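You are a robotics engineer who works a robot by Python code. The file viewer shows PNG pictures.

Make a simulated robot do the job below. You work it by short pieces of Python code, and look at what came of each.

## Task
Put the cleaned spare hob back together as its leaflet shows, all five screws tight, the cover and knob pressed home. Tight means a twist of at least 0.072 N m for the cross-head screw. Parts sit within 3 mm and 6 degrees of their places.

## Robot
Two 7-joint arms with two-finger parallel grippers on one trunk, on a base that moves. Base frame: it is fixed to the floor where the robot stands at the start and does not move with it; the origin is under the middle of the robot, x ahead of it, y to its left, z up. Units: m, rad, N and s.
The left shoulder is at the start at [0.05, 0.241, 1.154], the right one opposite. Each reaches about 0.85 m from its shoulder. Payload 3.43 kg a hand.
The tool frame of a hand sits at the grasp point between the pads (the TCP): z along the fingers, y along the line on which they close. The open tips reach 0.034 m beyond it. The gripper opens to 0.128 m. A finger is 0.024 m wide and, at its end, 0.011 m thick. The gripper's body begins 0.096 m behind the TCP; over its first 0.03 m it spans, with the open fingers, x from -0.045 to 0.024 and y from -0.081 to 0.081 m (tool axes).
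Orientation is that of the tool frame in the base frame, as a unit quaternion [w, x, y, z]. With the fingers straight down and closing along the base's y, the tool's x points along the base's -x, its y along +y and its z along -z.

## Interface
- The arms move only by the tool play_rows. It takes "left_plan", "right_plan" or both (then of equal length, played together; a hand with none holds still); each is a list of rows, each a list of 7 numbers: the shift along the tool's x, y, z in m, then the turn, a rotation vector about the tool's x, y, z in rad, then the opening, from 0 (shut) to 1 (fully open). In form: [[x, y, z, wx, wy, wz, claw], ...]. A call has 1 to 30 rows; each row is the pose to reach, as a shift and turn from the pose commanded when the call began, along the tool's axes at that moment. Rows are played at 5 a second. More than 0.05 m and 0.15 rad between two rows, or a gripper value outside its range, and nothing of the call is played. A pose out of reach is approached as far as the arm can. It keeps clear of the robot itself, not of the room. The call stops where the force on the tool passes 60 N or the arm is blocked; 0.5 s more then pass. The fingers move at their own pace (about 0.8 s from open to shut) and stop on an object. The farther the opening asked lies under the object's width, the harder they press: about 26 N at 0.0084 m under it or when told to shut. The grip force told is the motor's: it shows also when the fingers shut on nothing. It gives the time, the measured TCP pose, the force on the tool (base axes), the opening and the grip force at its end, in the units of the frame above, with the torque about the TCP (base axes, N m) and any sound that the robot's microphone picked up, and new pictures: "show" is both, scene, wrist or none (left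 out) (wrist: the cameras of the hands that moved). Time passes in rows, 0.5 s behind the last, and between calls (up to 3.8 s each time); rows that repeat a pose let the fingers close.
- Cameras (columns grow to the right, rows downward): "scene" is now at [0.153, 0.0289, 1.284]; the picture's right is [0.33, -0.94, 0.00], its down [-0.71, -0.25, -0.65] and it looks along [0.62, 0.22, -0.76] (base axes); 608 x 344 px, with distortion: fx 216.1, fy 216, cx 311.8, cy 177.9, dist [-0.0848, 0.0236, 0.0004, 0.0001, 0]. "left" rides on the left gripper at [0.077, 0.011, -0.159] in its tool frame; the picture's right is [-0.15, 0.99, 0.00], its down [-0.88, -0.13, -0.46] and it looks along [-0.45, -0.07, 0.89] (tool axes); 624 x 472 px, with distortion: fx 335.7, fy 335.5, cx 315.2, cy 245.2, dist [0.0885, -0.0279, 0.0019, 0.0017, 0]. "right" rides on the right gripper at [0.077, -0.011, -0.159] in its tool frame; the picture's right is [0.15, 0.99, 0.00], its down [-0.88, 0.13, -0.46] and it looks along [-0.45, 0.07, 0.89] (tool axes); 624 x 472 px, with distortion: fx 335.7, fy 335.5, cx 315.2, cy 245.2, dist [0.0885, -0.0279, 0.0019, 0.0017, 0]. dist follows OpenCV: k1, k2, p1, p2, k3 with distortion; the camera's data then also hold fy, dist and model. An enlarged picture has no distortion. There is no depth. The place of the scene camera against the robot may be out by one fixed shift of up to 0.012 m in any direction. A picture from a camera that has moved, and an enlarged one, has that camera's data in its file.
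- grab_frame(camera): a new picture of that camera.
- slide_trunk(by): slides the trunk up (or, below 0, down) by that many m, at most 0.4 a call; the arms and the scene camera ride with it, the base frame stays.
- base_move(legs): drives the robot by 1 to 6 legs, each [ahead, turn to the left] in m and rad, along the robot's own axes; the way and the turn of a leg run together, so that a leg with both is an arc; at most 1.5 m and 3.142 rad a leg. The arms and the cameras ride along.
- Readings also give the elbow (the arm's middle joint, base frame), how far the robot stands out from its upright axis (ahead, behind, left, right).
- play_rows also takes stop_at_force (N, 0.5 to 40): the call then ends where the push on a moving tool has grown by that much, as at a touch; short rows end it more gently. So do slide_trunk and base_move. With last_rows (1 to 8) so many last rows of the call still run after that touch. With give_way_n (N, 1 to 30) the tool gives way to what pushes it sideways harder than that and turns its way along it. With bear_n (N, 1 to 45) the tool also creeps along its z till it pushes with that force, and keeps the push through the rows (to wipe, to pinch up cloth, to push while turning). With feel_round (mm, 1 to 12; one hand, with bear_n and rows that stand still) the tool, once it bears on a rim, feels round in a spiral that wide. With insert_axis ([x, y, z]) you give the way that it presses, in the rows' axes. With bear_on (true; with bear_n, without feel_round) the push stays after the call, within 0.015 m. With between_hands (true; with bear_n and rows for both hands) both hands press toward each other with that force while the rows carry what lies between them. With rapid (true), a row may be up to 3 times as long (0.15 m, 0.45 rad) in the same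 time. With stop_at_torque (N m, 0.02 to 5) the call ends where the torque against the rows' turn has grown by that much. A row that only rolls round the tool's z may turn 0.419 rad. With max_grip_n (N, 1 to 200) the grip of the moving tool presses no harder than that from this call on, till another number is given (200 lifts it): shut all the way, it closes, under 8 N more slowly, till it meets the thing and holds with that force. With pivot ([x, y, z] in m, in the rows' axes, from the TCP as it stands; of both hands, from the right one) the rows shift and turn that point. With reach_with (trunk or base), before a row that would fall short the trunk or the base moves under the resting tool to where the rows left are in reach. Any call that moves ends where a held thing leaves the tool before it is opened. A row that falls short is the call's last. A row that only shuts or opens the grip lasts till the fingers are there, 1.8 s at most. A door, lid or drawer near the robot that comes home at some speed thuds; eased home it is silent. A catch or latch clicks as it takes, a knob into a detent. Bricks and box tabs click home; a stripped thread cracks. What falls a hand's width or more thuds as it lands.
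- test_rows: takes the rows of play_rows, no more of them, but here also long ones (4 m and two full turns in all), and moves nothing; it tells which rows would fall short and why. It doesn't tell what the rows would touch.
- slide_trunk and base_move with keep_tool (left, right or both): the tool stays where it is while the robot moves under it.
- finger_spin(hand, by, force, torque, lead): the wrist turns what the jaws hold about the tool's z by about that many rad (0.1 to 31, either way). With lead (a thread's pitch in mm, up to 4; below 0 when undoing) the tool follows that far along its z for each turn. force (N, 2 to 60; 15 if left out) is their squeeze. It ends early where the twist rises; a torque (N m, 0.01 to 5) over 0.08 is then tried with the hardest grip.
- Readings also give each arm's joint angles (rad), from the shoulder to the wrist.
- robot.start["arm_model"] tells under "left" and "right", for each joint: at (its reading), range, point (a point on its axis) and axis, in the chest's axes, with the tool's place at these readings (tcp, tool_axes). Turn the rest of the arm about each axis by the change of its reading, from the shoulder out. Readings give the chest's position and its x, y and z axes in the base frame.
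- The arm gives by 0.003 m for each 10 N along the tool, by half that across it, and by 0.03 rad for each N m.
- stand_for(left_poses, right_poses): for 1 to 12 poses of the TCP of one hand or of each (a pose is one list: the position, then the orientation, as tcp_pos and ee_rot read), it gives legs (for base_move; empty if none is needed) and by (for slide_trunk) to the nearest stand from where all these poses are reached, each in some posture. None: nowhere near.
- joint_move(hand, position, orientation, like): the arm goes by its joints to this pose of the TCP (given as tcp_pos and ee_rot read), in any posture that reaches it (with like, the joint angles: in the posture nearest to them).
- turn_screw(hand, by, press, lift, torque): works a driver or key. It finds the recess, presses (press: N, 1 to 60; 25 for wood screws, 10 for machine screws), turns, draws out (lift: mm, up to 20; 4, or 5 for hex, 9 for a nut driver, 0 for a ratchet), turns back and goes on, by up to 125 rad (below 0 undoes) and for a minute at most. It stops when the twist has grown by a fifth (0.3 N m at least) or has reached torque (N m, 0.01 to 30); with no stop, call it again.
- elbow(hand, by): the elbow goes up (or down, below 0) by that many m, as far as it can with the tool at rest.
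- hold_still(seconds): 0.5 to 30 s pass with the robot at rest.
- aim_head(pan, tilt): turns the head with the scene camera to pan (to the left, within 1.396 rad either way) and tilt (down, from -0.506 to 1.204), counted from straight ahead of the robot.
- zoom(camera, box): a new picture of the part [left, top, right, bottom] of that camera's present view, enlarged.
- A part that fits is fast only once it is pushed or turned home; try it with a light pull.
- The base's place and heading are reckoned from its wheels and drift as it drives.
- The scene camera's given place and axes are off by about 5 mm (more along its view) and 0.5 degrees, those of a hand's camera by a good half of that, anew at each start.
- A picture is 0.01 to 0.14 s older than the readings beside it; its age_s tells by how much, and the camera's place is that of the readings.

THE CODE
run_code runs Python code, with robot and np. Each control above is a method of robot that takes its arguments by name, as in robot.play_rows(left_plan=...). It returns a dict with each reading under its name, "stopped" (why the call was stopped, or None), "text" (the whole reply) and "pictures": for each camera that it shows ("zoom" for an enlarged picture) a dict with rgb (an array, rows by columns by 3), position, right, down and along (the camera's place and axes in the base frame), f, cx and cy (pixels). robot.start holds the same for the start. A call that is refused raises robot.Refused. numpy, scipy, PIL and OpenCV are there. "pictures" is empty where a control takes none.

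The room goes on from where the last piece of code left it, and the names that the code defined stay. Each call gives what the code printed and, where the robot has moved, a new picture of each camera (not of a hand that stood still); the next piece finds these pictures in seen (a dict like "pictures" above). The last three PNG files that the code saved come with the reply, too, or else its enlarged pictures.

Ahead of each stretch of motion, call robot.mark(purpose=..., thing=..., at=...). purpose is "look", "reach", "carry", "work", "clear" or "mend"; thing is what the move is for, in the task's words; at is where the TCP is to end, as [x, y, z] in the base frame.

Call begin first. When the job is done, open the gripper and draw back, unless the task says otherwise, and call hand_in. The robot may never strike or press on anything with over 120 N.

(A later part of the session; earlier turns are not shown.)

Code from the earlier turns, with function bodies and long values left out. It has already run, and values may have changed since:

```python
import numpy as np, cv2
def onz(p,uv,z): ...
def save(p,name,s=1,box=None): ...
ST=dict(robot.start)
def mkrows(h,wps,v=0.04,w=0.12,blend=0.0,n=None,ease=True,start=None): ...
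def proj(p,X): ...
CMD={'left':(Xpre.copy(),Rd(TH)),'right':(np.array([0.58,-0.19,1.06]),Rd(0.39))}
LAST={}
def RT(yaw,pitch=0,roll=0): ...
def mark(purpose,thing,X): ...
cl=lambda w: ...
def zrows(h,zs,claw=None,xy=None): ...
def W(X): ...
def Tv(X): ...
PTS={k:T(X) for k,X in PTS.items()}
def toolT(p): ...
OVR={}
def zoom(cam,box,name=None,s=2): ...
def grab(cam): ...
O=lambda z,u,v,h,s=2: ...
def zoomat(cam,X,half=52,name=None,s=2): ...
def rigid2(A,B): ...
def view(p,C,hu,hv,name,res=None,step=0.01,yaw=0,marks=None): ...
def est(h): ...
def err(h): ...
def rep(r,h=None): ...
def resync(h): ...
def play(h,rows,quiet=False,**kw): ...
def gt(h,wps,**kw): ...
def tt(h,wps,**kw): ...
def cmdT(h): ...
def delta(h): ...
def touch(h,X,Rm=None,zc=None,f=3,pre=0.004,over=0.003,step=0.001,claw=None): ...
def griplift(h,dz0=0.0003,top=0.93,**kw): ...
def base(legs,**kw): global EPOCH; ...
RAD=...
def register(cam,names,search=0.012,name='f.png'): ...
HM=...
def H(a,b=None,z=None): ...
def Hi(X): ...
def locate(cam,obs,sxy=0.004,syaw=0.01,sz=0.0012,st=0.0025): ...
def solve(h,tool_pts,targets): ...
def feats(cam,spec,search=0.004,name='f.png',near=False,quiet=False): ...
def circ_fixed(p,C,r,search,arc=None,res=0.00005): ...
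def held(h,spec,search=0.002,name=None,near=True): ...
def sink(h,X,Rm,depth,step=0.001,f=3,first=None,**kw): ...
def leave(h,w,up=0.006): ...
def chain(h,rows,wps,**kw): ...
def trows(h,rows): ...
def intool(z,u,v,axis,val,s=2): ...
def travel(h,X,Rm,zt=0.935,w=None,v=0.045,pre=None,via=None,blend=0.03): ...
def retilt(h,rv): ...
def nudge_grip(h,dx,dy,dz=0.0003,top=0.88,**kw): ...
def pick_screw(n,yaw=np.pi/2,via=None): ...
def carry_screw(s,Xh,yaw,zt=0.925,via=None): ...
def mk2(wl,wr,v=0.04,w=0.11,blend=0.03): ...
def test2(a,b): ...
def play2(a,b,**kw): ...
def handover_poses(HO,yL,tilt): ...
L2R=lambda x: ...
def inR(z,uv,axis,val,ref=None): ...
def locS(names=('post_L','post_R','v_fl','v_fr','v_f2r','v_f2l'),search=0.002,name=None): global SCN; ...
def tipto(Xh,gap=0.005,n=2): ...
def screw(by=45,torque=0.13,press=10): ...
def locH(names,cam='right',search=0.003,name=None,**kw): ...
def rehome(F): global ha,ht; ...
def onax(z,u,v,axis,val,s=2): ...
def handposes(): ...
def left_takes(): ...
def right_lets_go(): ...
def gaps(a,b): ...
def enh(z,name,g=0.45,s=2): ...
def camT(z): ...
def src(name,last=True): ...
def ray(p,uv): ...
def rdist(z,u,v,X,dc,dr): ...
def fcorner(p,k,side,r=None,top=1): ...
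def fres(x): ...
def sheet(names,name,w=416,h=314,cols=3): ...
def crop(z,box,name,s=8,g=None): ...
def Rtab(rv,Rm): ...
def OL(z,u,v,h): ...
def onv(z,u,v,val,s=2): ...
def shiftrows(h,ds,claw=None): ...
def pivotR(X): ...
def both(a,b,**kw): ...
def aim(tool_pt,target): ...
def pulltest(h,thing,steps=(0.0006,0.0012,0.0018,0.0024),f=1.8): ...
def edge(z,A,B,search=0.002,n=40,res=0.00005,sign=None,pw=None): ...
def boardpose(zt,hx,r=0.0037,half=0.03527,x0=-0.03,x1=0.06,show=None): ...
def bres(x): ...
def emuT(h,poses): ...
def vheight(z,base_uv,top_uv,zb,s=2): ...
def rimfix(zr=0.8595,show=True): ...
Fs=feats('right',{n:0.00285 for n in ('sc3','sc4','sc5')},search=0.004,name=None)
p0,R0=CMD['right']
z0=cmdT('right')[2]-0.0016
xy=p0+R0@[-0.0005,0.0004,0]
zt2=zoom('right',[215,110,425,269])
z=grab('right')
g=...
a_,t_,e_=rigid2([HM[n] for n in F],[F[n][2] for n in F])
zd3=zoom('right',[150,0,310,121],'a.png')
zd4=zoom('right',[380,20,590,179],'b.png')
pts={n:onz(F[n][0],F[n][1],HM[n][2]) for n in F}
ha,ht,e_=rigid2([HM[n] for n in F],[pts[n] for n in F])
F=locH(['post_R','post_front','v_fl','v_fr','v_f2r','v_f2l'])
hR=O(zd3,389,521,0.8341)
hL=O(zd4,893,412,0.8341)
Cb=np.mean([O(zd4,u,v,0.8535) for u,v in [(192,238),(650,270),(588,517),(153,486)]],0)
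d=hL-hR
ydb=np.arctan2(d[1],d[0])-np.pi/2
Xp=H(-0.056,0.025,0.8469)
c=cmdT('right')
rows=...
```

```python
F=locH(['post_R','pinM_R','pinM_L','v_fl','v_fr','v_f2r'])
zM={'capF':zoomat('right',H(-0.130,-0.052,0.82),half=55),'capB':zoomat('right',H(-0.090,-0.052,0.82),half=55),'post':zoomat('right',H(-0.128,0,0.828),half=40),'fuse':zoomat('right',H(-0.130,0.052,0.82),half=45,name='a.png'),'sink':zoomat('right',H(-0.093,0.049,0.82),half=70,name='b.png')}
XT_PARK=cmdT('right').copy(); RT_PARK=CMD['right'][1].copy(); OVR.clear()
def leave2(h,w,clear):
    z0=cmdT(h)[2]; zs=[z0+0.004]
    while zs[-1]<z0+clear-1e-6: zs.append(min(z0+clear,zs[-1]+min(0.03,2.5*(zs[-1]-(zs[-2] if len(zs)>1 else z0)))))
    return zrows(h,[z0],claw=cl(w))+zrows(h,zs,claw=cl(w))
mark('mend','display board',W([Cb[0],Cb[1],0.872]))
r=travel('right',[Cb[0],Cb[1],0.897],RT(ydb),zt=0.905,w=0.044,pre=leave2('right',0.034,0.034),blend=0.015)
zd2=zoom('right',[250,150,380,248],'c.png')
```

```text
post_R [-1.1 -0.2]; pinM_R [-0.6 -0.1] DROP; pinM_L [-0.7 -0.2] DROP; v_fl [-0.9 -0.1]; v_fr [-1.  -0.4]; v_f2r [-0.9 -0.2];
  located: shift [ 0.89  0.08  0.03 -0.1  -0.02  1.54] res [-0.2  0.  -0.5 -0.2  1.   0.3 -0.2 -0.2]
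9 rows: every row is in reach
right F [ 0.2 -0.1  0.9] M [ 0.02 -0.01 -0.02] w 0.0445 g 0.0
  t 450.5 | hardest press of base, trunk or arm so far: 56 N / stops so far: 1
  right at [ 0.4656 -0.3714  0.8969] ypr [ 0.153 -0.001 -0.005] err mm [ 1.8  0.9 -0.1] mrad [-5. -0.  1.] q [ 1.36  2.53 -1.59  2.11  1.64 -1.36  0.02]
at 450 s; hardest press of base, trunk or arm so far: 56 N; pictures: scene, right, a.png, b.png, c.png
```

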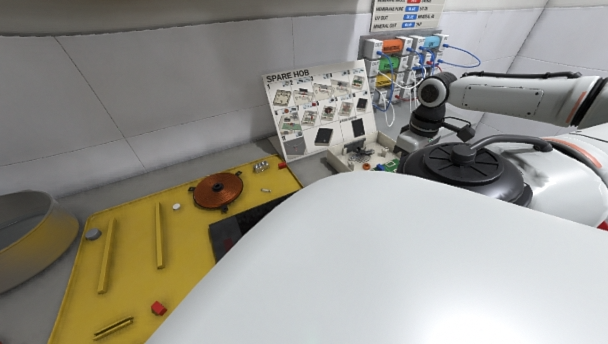

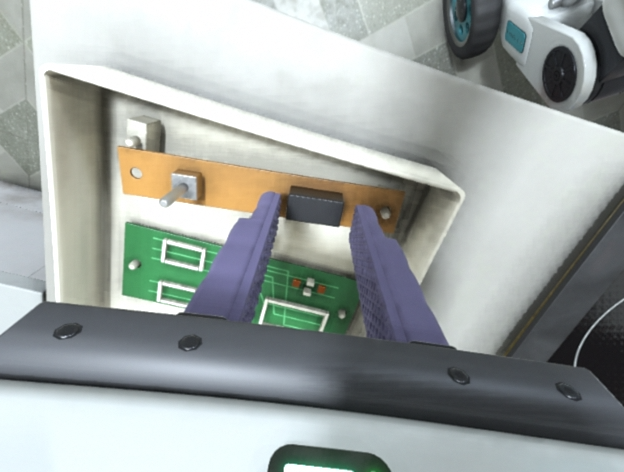

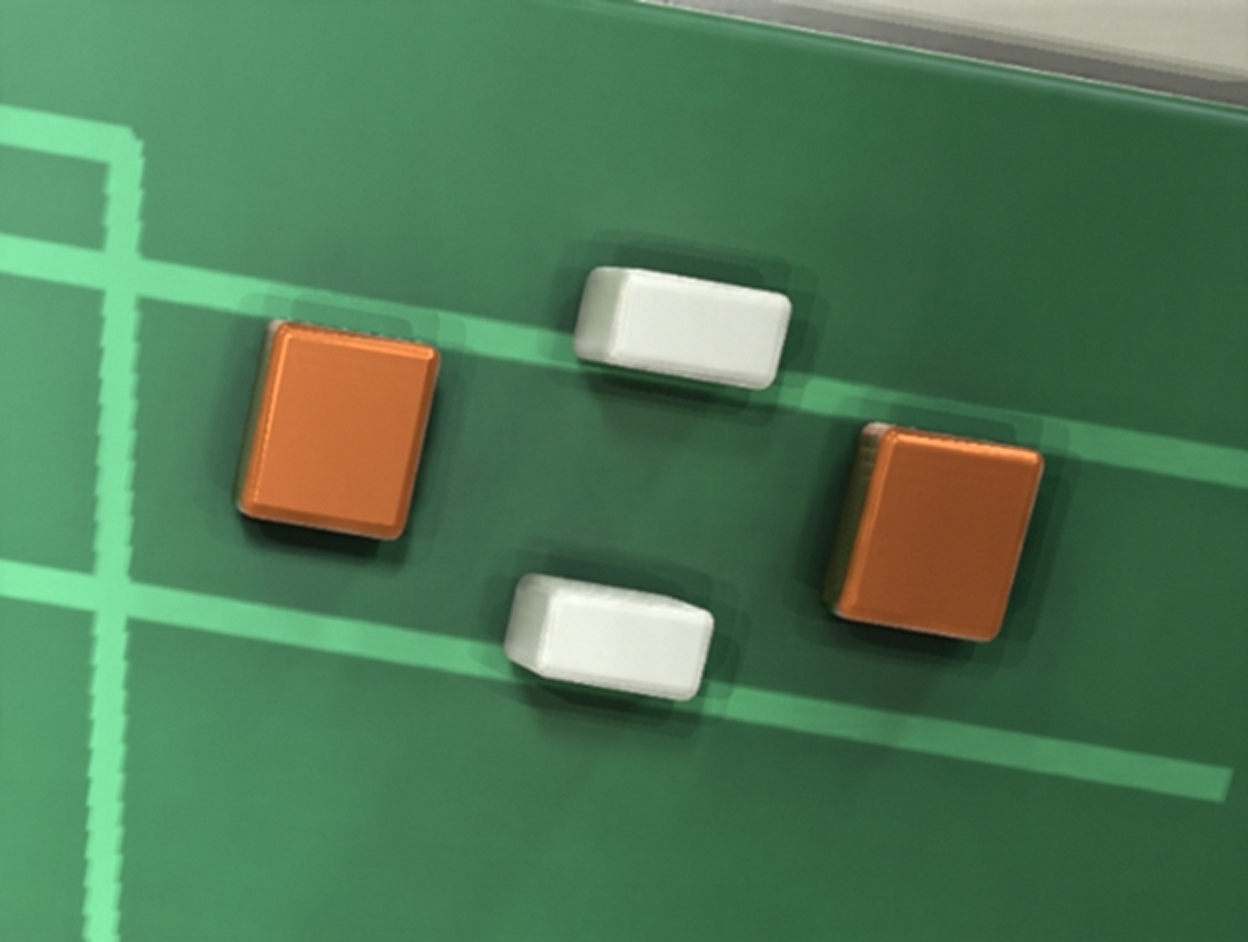

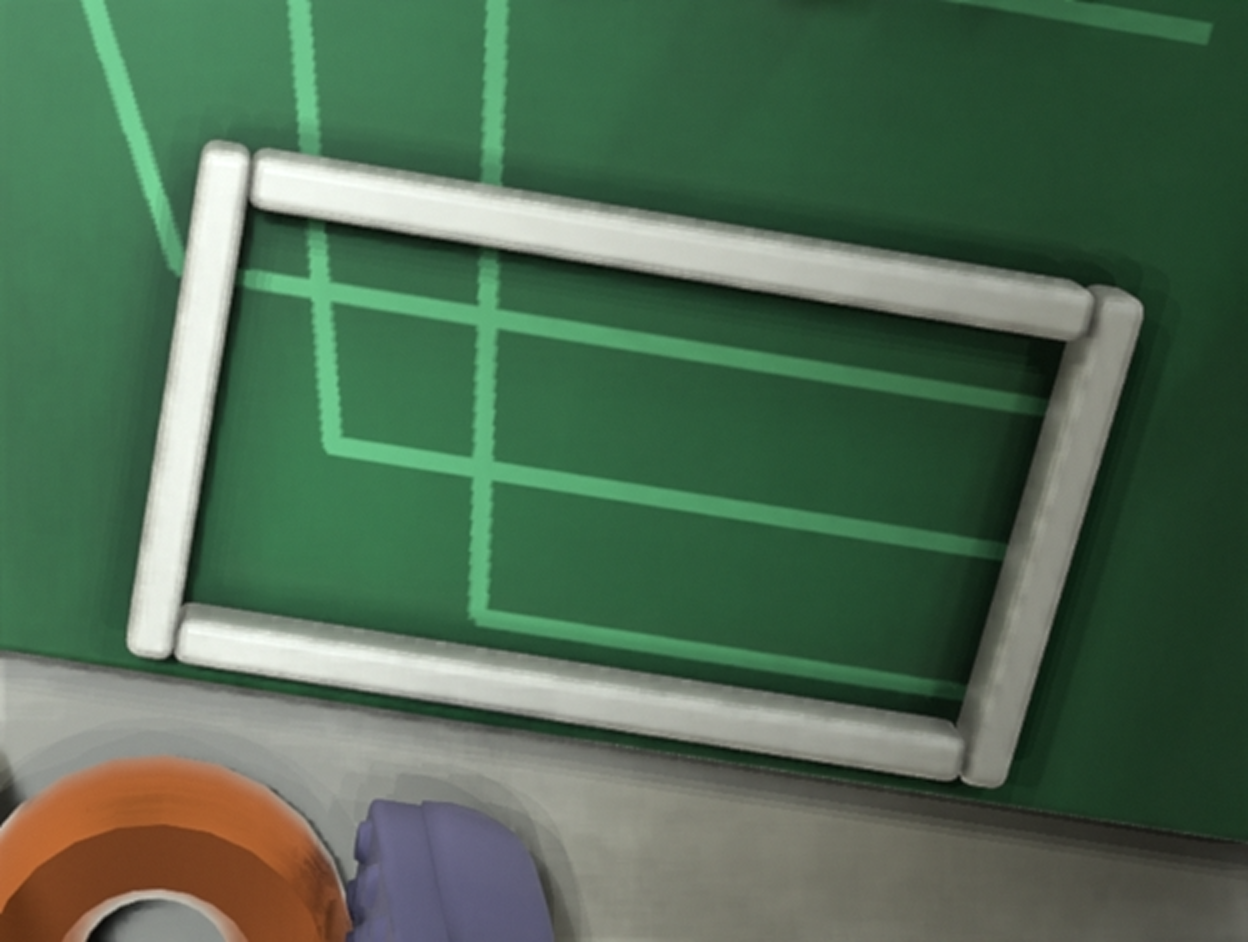

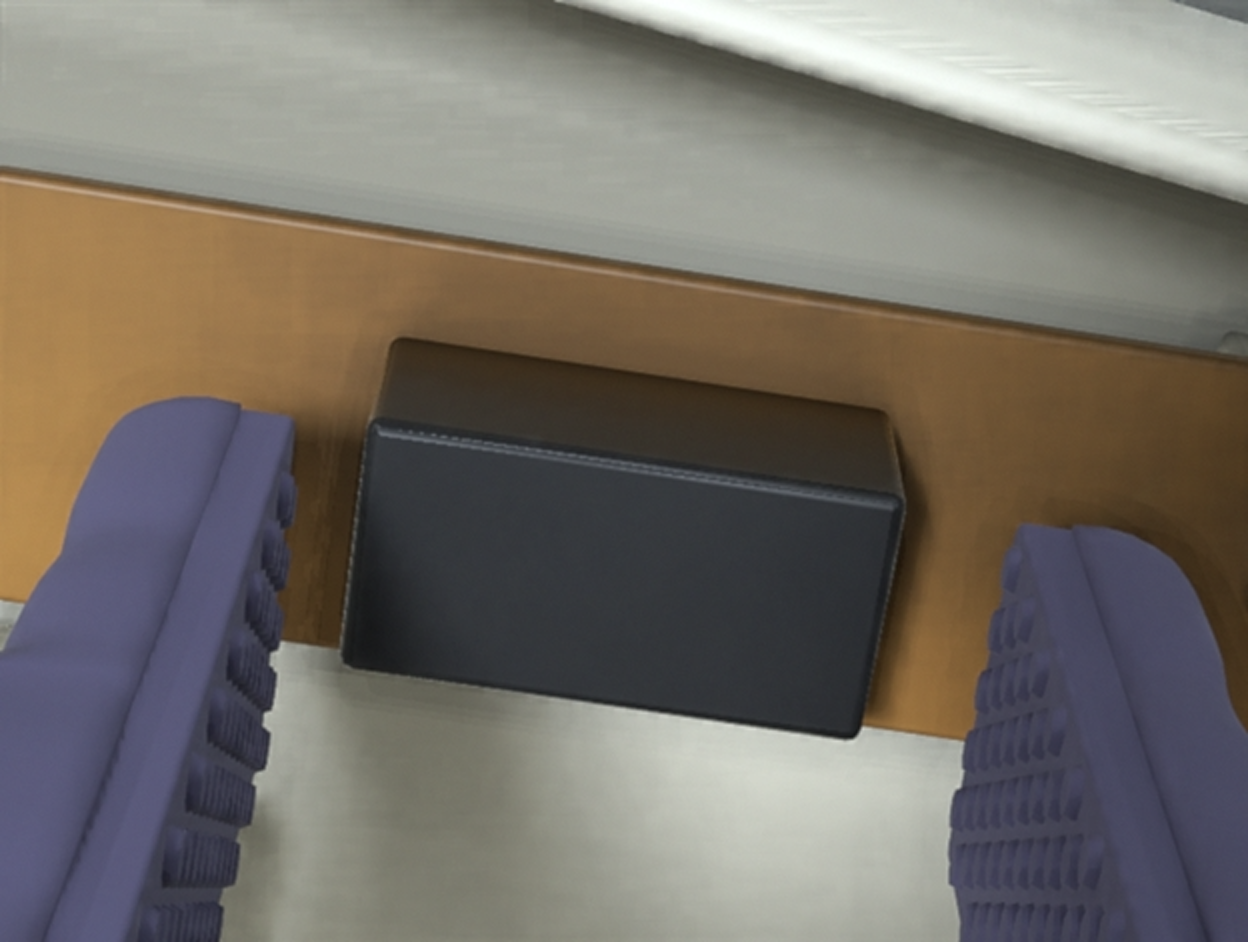

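```python
Cs=[O(zd2,u,v,0.8535) for u,v in [(371,420),(906,496),(858,740),(341,665)]]; C=np.mean(Cs,0); dl,dy=delta('right'); d=(Cs[1]+Cs[2]-Cs[0]-Cs[3]); print(C,np.arctan2(d[1],d[0])-np.pi/2,dl,dy)
Xg=np.array([C[0]-dl[0],C[1]-dl[1],0.8725-dl[2]]); Rg=Rtab([0.004,0,0],RT(ydb-dy))
rows=mkrows('right',[(W(Xg+[0,0,0.014]),Rg,None),(W(Xg),None,None)],v=0.007,blend=0.004,start=CMD['right'])
assert trows('right',rows); r=play('right',rows,stop_at_force=3); assert not r['stopped']
zd2=zoom('right',[250,160,380,258],'c.png'); zd3=zoom('right',[60,130,240,266],'a.png'); zd4=zoom('right',[330,170,480,283],'b.png')
```

```text
[ 0.4652 -0.3725  0.8535] 0.1531709740006877 [ 0.0017  0.0009 -0.0003] 0.0001659229135831386
5 rows: every row is in reach
right F [-0.  -0.9  0.7] M [0.01 0.03 0.01] w 0.0445 g 0.0
  t 452.0 | hardest press of base, trunk or arm so far: 56 N / stops so far: 1
  right at [ 0.4642 -0.3727  0.8722] ypr [0.154 0.001 0.002] err mm [ 0.7  0.7 -0.6] mrad [-2. -1.  1.] q [ 1.37  2.52 -1.68  2.09  1.6  -1.3   0.01]
at 452 s; hardest press of base, trunk or arm so far: 56 N; pictures: scene, right, c.png, a.png, b.png
```

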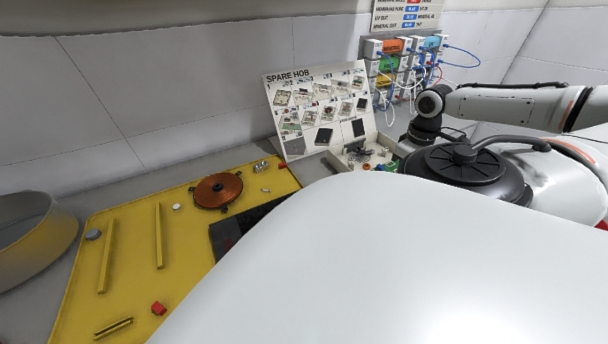

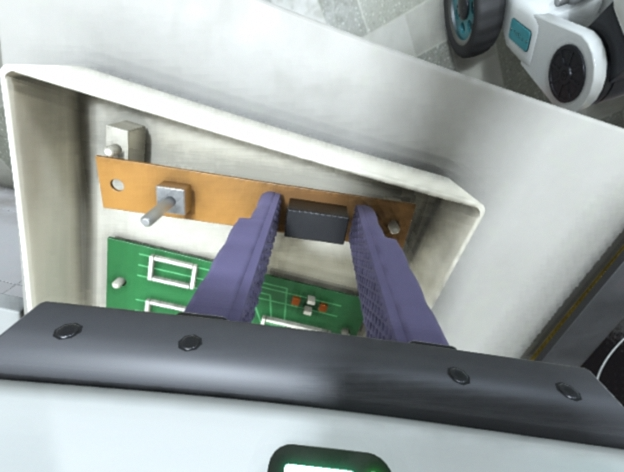

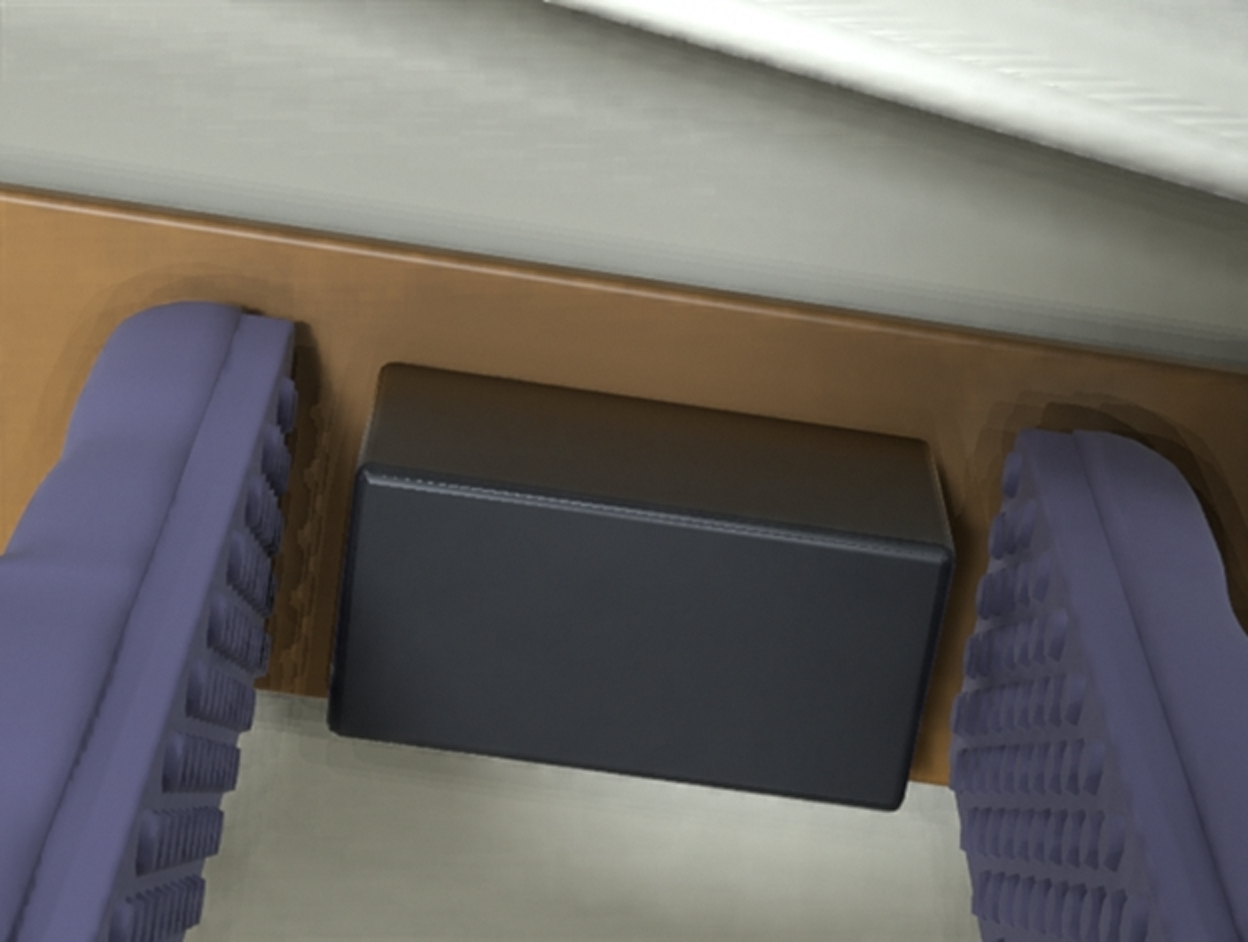

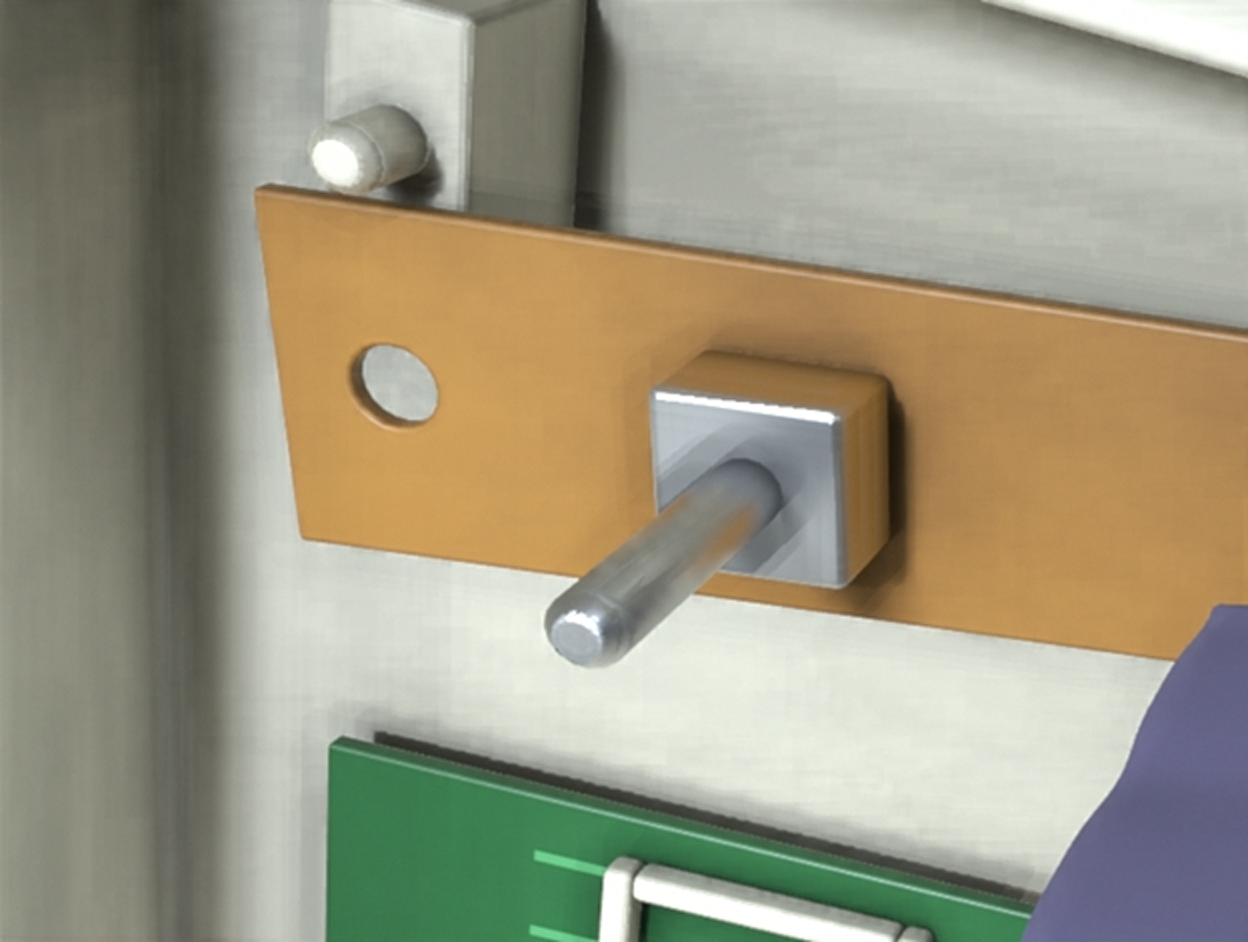

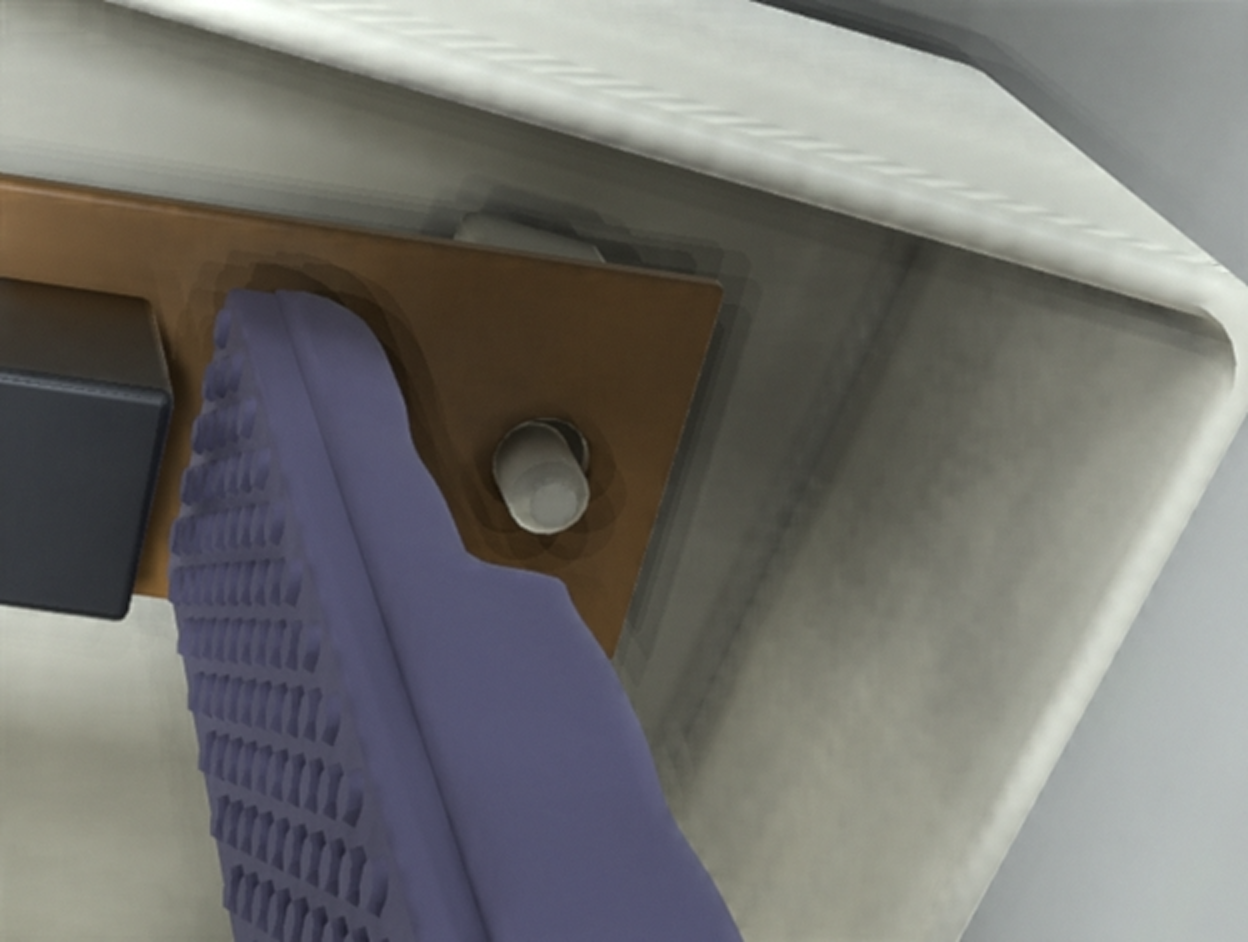

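```python
z=grab('right'); p_,M_=toolT(z)
hR=O(zd3,394,386,0.8341); hL=O(zd4,540,461,0.8341); PR=O(zd3,335,161,0.8418); PL=O(zd4,552,503,0.8418)
C=np.mean([O(zd2,u,v,0.8535) for u,v in [(360,464),(956,547),(903,811),(328,733)]],0); cy=(M_.T@(C-p_))[1]
print(Hi(hR),Hi(hL),np.linalg.norm(hR-hL),Hi(PR),Hi(PL),np.linalg.norm(PR-PL),'block y',cy)
HD=[M_.T@(hR-p_)-[0,cy,0],M_.T@(hL-p_)-[0,cy,0]]; print(np.round(np.array(HD)*1000,2))
X,Rm=solve('right',HD,[PR,PL]); z0=cmdT('right')[2]
p0,R0=CMD['right']; xy=p0+R0@[0,cy,0]
rows=zrows('right',[z0],xy=xy)+zrows('right',[z0],claw=0.0,xy=xy)+zrows('right',[z0+0.002,z0+0.006,z0+0.0105,z0+0.013],claw=0.0,xy=xy)
rows=chain('right',rows,[(X+[0,0,0.0128],Rm)],v=0.005,w=0.045,ease=False)
assert trows('right',rows); r=play('right',rows)
zp=zoomat('right',PL,half=24,name='a.png'); zp2=zoomat('right',PR,half=30,name='b.png')
```

```text
[-0.1929 -0.0832  0.8341] [-0.2146  0.0857  0.8341] 0.17034424366601464 [-0.2144 -0.0844  0.8418] [-0.2144  0.0851  0.8418] 0.16954050654760933 block y 0.00040946736259696146
[[   0.55 -120.39   37.97]
 [   0.05   49.95   38.4 ]]
  move mm [-6.22 -0.38  0.  ] turn mrad -128.0 res [[0.01, -0.4], [-0.01, 0.4]] gap mm [np.float64(-7.7), np.float64(-7.7)]
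9 rows: every row is in reach
right F [0.1 0.5 0.6] M [ 0.01 -0.01 -0.03] w 0.0348 g 26.0
  t 454.7 | hardest press of base, trunk or arm so far: 56 N / stops so far: 1
  right at [ 0.458  -0.3746  0.8857] ypr [0.03  0.002 0.002] err mm [ 0.7 -0.8  0.1] mrad [-2. -1.  5.] q [ 1.37  2.55 -1.63  2.11  1.63 -1.33  0.12]
at 455 s; hardest press of base, trunk or arm so far: 56 N; pictures: scene, right, a.png, b.png
```

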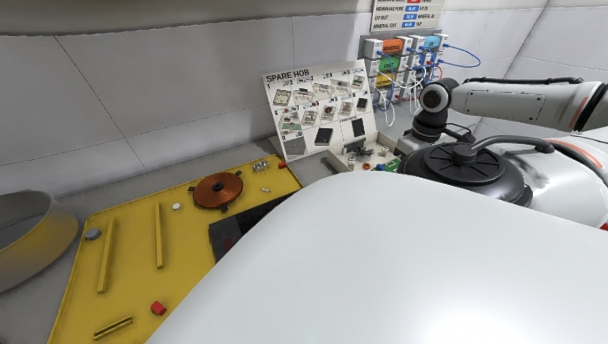

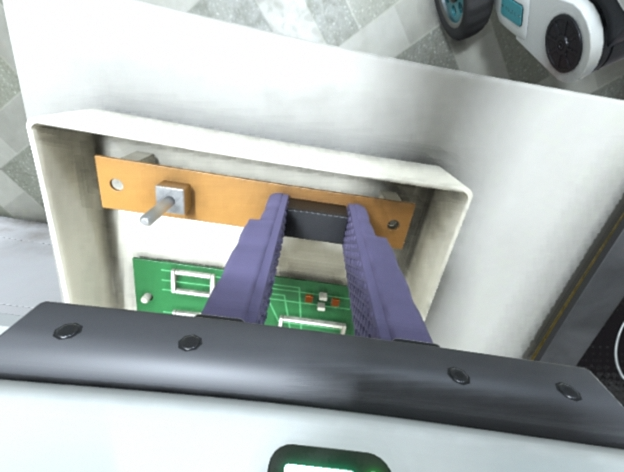

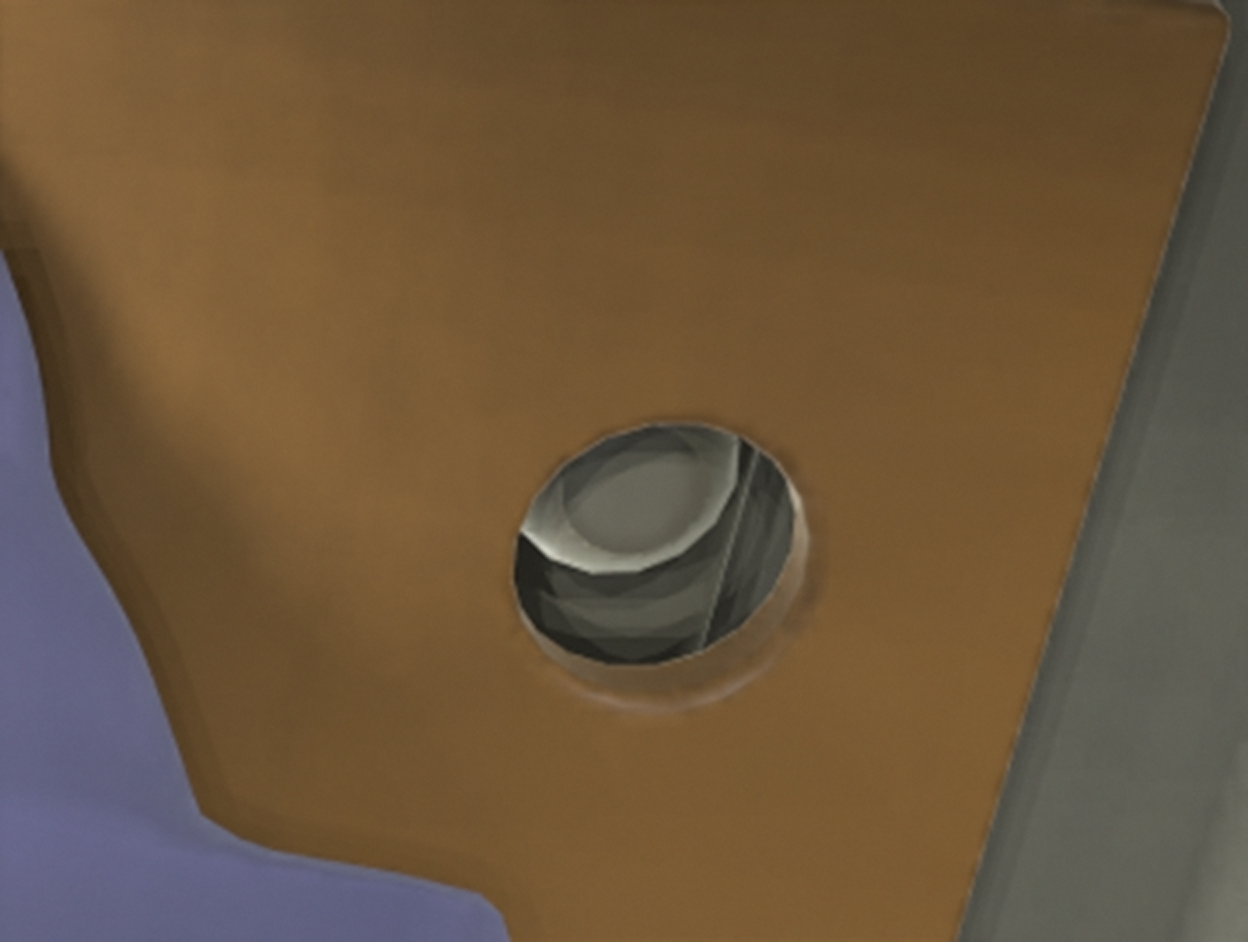

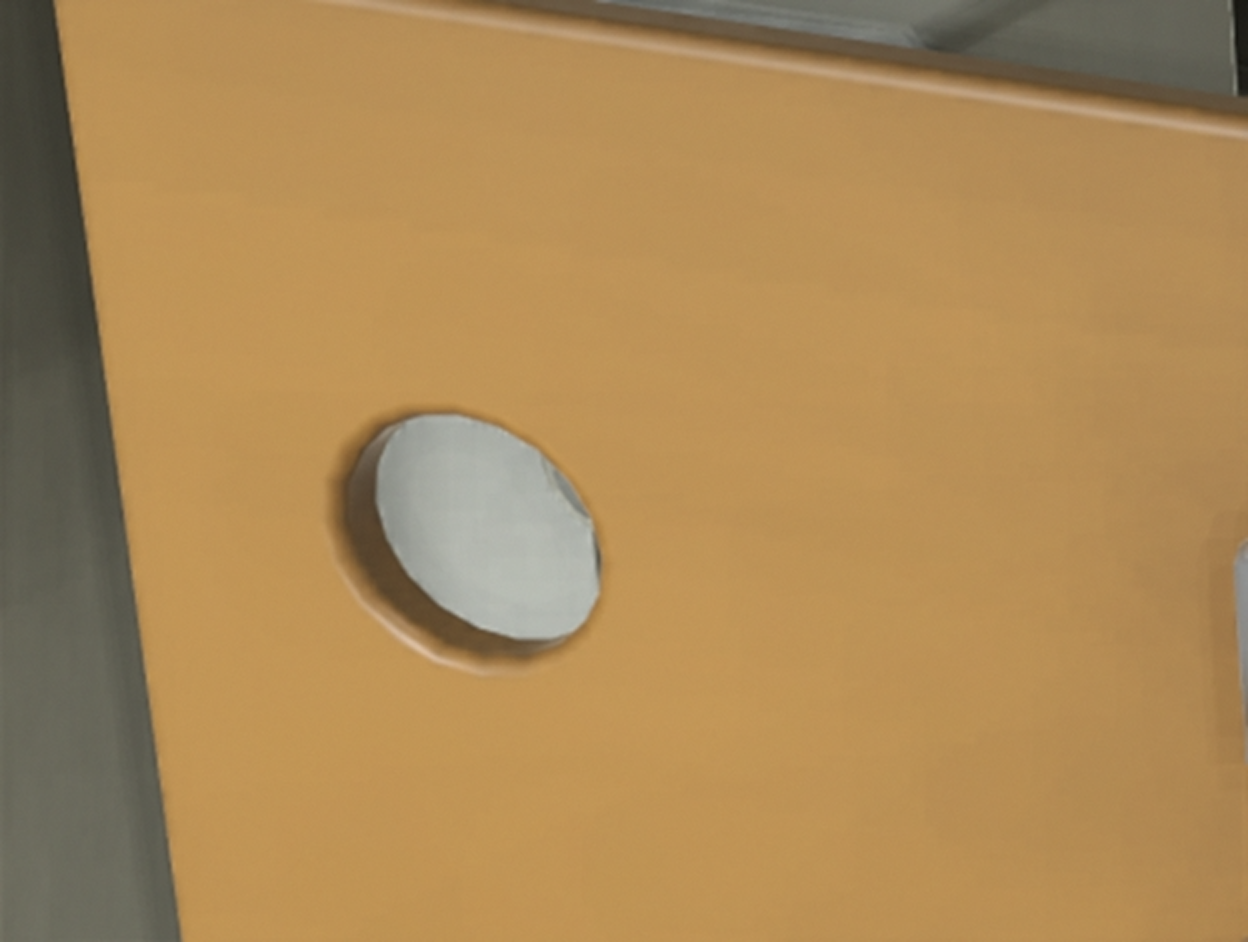

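```python
z=grab('right'); p_,M_=toolT(z)
HD=[intool(zp2,466,540,2,0.0380),intool(zp,661,562,2,0.0384)]; print(np.round(np.array(HD)*1000,2))
PL2=O(zp,634,502,0.8418); e=edge(zoomat('right',H(-0.145,-0.06,0.8168),half=70),H(-0.145,-0.095,0.8168),H(-0.145,-0.03,0.8168),search=0.003); print([Hi(x) for x in e])
PR2=PR+(PL2-PL); print(Hi(PL2),Hi(PR2),proj(zp2,PR2)*2)
X,Rm=solve('right',HD,[PR2,PL2])
r=sink('right',X,Rm,0.017,f=3,first=[0.001,0.002,0.0035,0.005,0.007,0.009,0.011])
z=grab('right'); p_,M_=toolT(z); print([Hi(p_+M_@x) for x in HD])
zd3=zoom('right',[60,130,240,266],'a.png'); zd4=zoom('right',[330,170,480,283],'b.png')
```

```text
[[   0.5  -120.47   38.  ]
 [  -0.02   50.13   38.4 ]]
[array([-0.1469, -0.095 ,  0.8168]), array([-0.1466, -0.03  ,  0.8168])]
[-0.2137  0.0855  0.8418] [-0.2136 -0.084   0.8418] [634.9705 498.223 ]
  move mm [0.71 1.35 0.  ] turn mrad -3.7 res [[0.01, -0.53], [-0.01, 0.53]] gap mm [np.float64(6.0), np.float64(6.1)]
right F [ 0.6 -0.3 -0.4] M [0.01 0.04 0.02] w 0.0348 g 25.9
  t 457.5 | hardest press of base, trunk or arm so far: 56 N / stops so far: 1 / stopped in row 12 (right hand): the force on the tool changed by as much as was asked; the commanded pose now lies on the row's line, as far along as the tool got
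  right at [ 0.4591 -0.3729  0.8727] ypr [0.022 0.003 0.002] err mm [ 1.1 -0.5  0. ] mrad [-2. -2.  1.] q [ 1.37  2.54 -1.68  2.11  1.6  -1.3   0.14]
  sank to 0.8727
[array([-0.2148, -0.0851,  0.8356]), array([-0.2139,  0.0855,  0.8354])]
at 457 s; hardest press of base, trunk or arm so far: 56 N; pictures: scene, right, a.png, b.png
```

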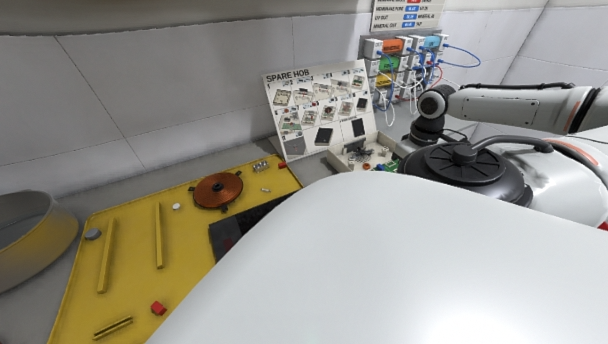

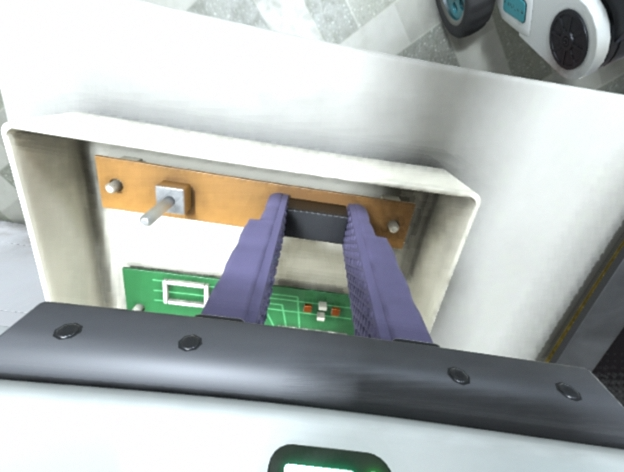

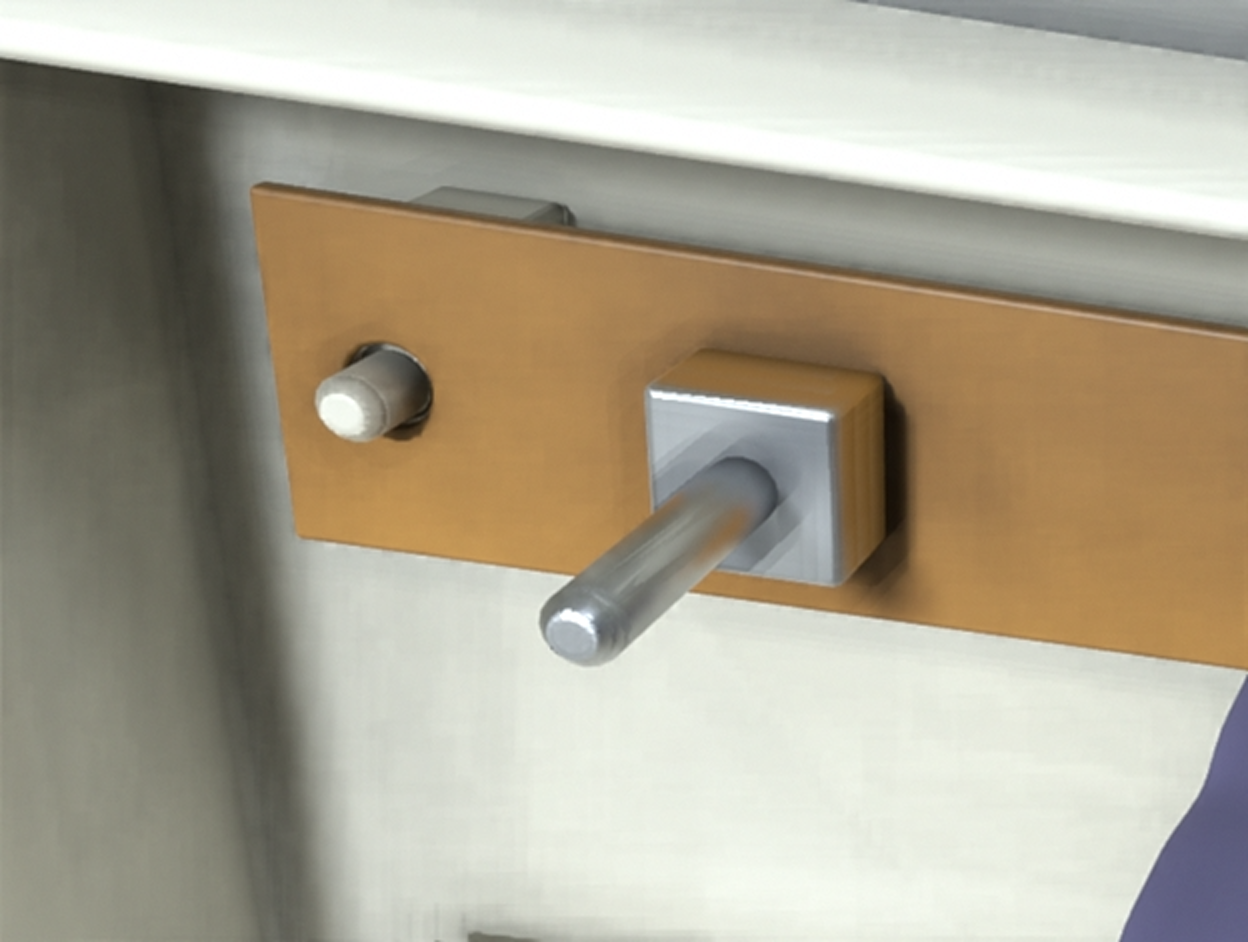

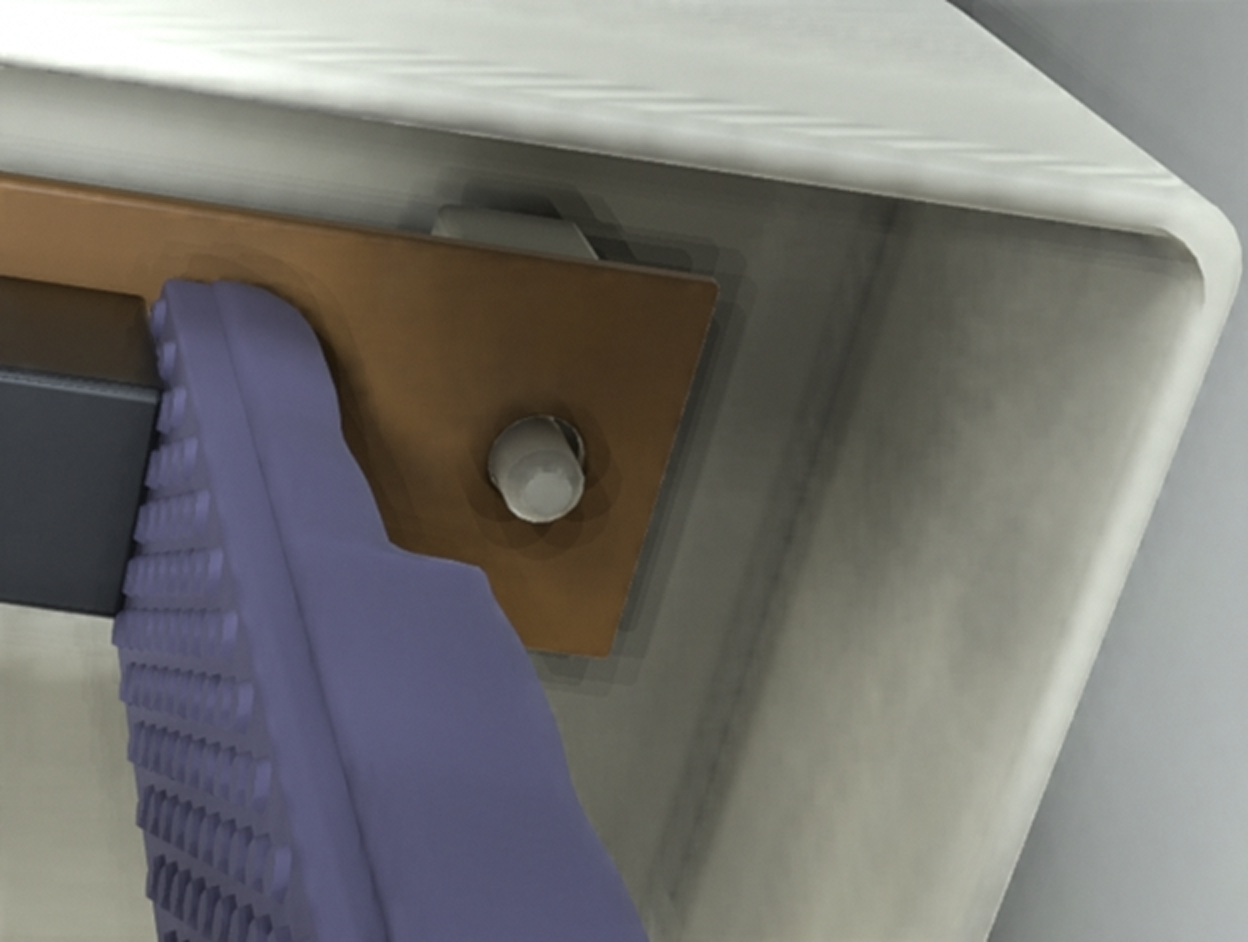

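```python
mark('clear','display board',W(cmdT('right')+[0,0,0.03]))
pre=leave2('right',0.045,0.028)
mark('reach','ring coil',W(XT_PARK))
Xh=np.array([0.6172,-0.3795,0.868])
r=travel('right',Xh,RT(ha),zt=0.90,w=0.035,pre=pre,blend=0.012)
F=locH(['post_R','post_front','v_fl','v_fr','v_f2r']); 
Ft=feats('right',{'o':([0.6178,-0.3792,0.8242],0.01127)},search=0.003,name='f.png'); C=Ft['o'][2]; dl,dy=delta('right'); print(Hi(C),dl)
z=grab('right'); save(z,'a.png',2)
```

```text
10 rows: every row is in reach
right F [-0.2  0.4  0. ] M [0.02 0.   0.03] w 0.0351 g 0.0
  t 460.2 | hardest press of base, trunk or arm so far: 56 N / stops so far: 1
  right at [ 0.6179 -0.3785  0.8673] ypr [ 0.02  -0.004 -0.003] err mm [ 0.7  1.  -0.7] mrad [-3.  4. -4.] q [ 1.32  2.02 -1.58  1.6   1.67 -1.34  0.15]
 post_R [-0.1 -1.1]; v_fl [ 0.2 -0.6]; v_fr [ 2.1 -1.4] DROP; v_f2r [ 0.1 -1.1] DROP;
  located: shift [ 0.34  0.38 -0.86  0.04  0.38  2.91] res [ 0.2  0.1 -0.2 -0.1]
  o          [ 0.6172 -0.3797  0.8242] d=[-0.56 -0.48] r=11.35 q=8.7
[-0.0555  0.0252  0.8242] [ 0.0009  0.0003 -0.0002]
at 460 s; hardest press of base, trunk or arm so far: 56 N; pictures: scene, right, f.png, a.png
```

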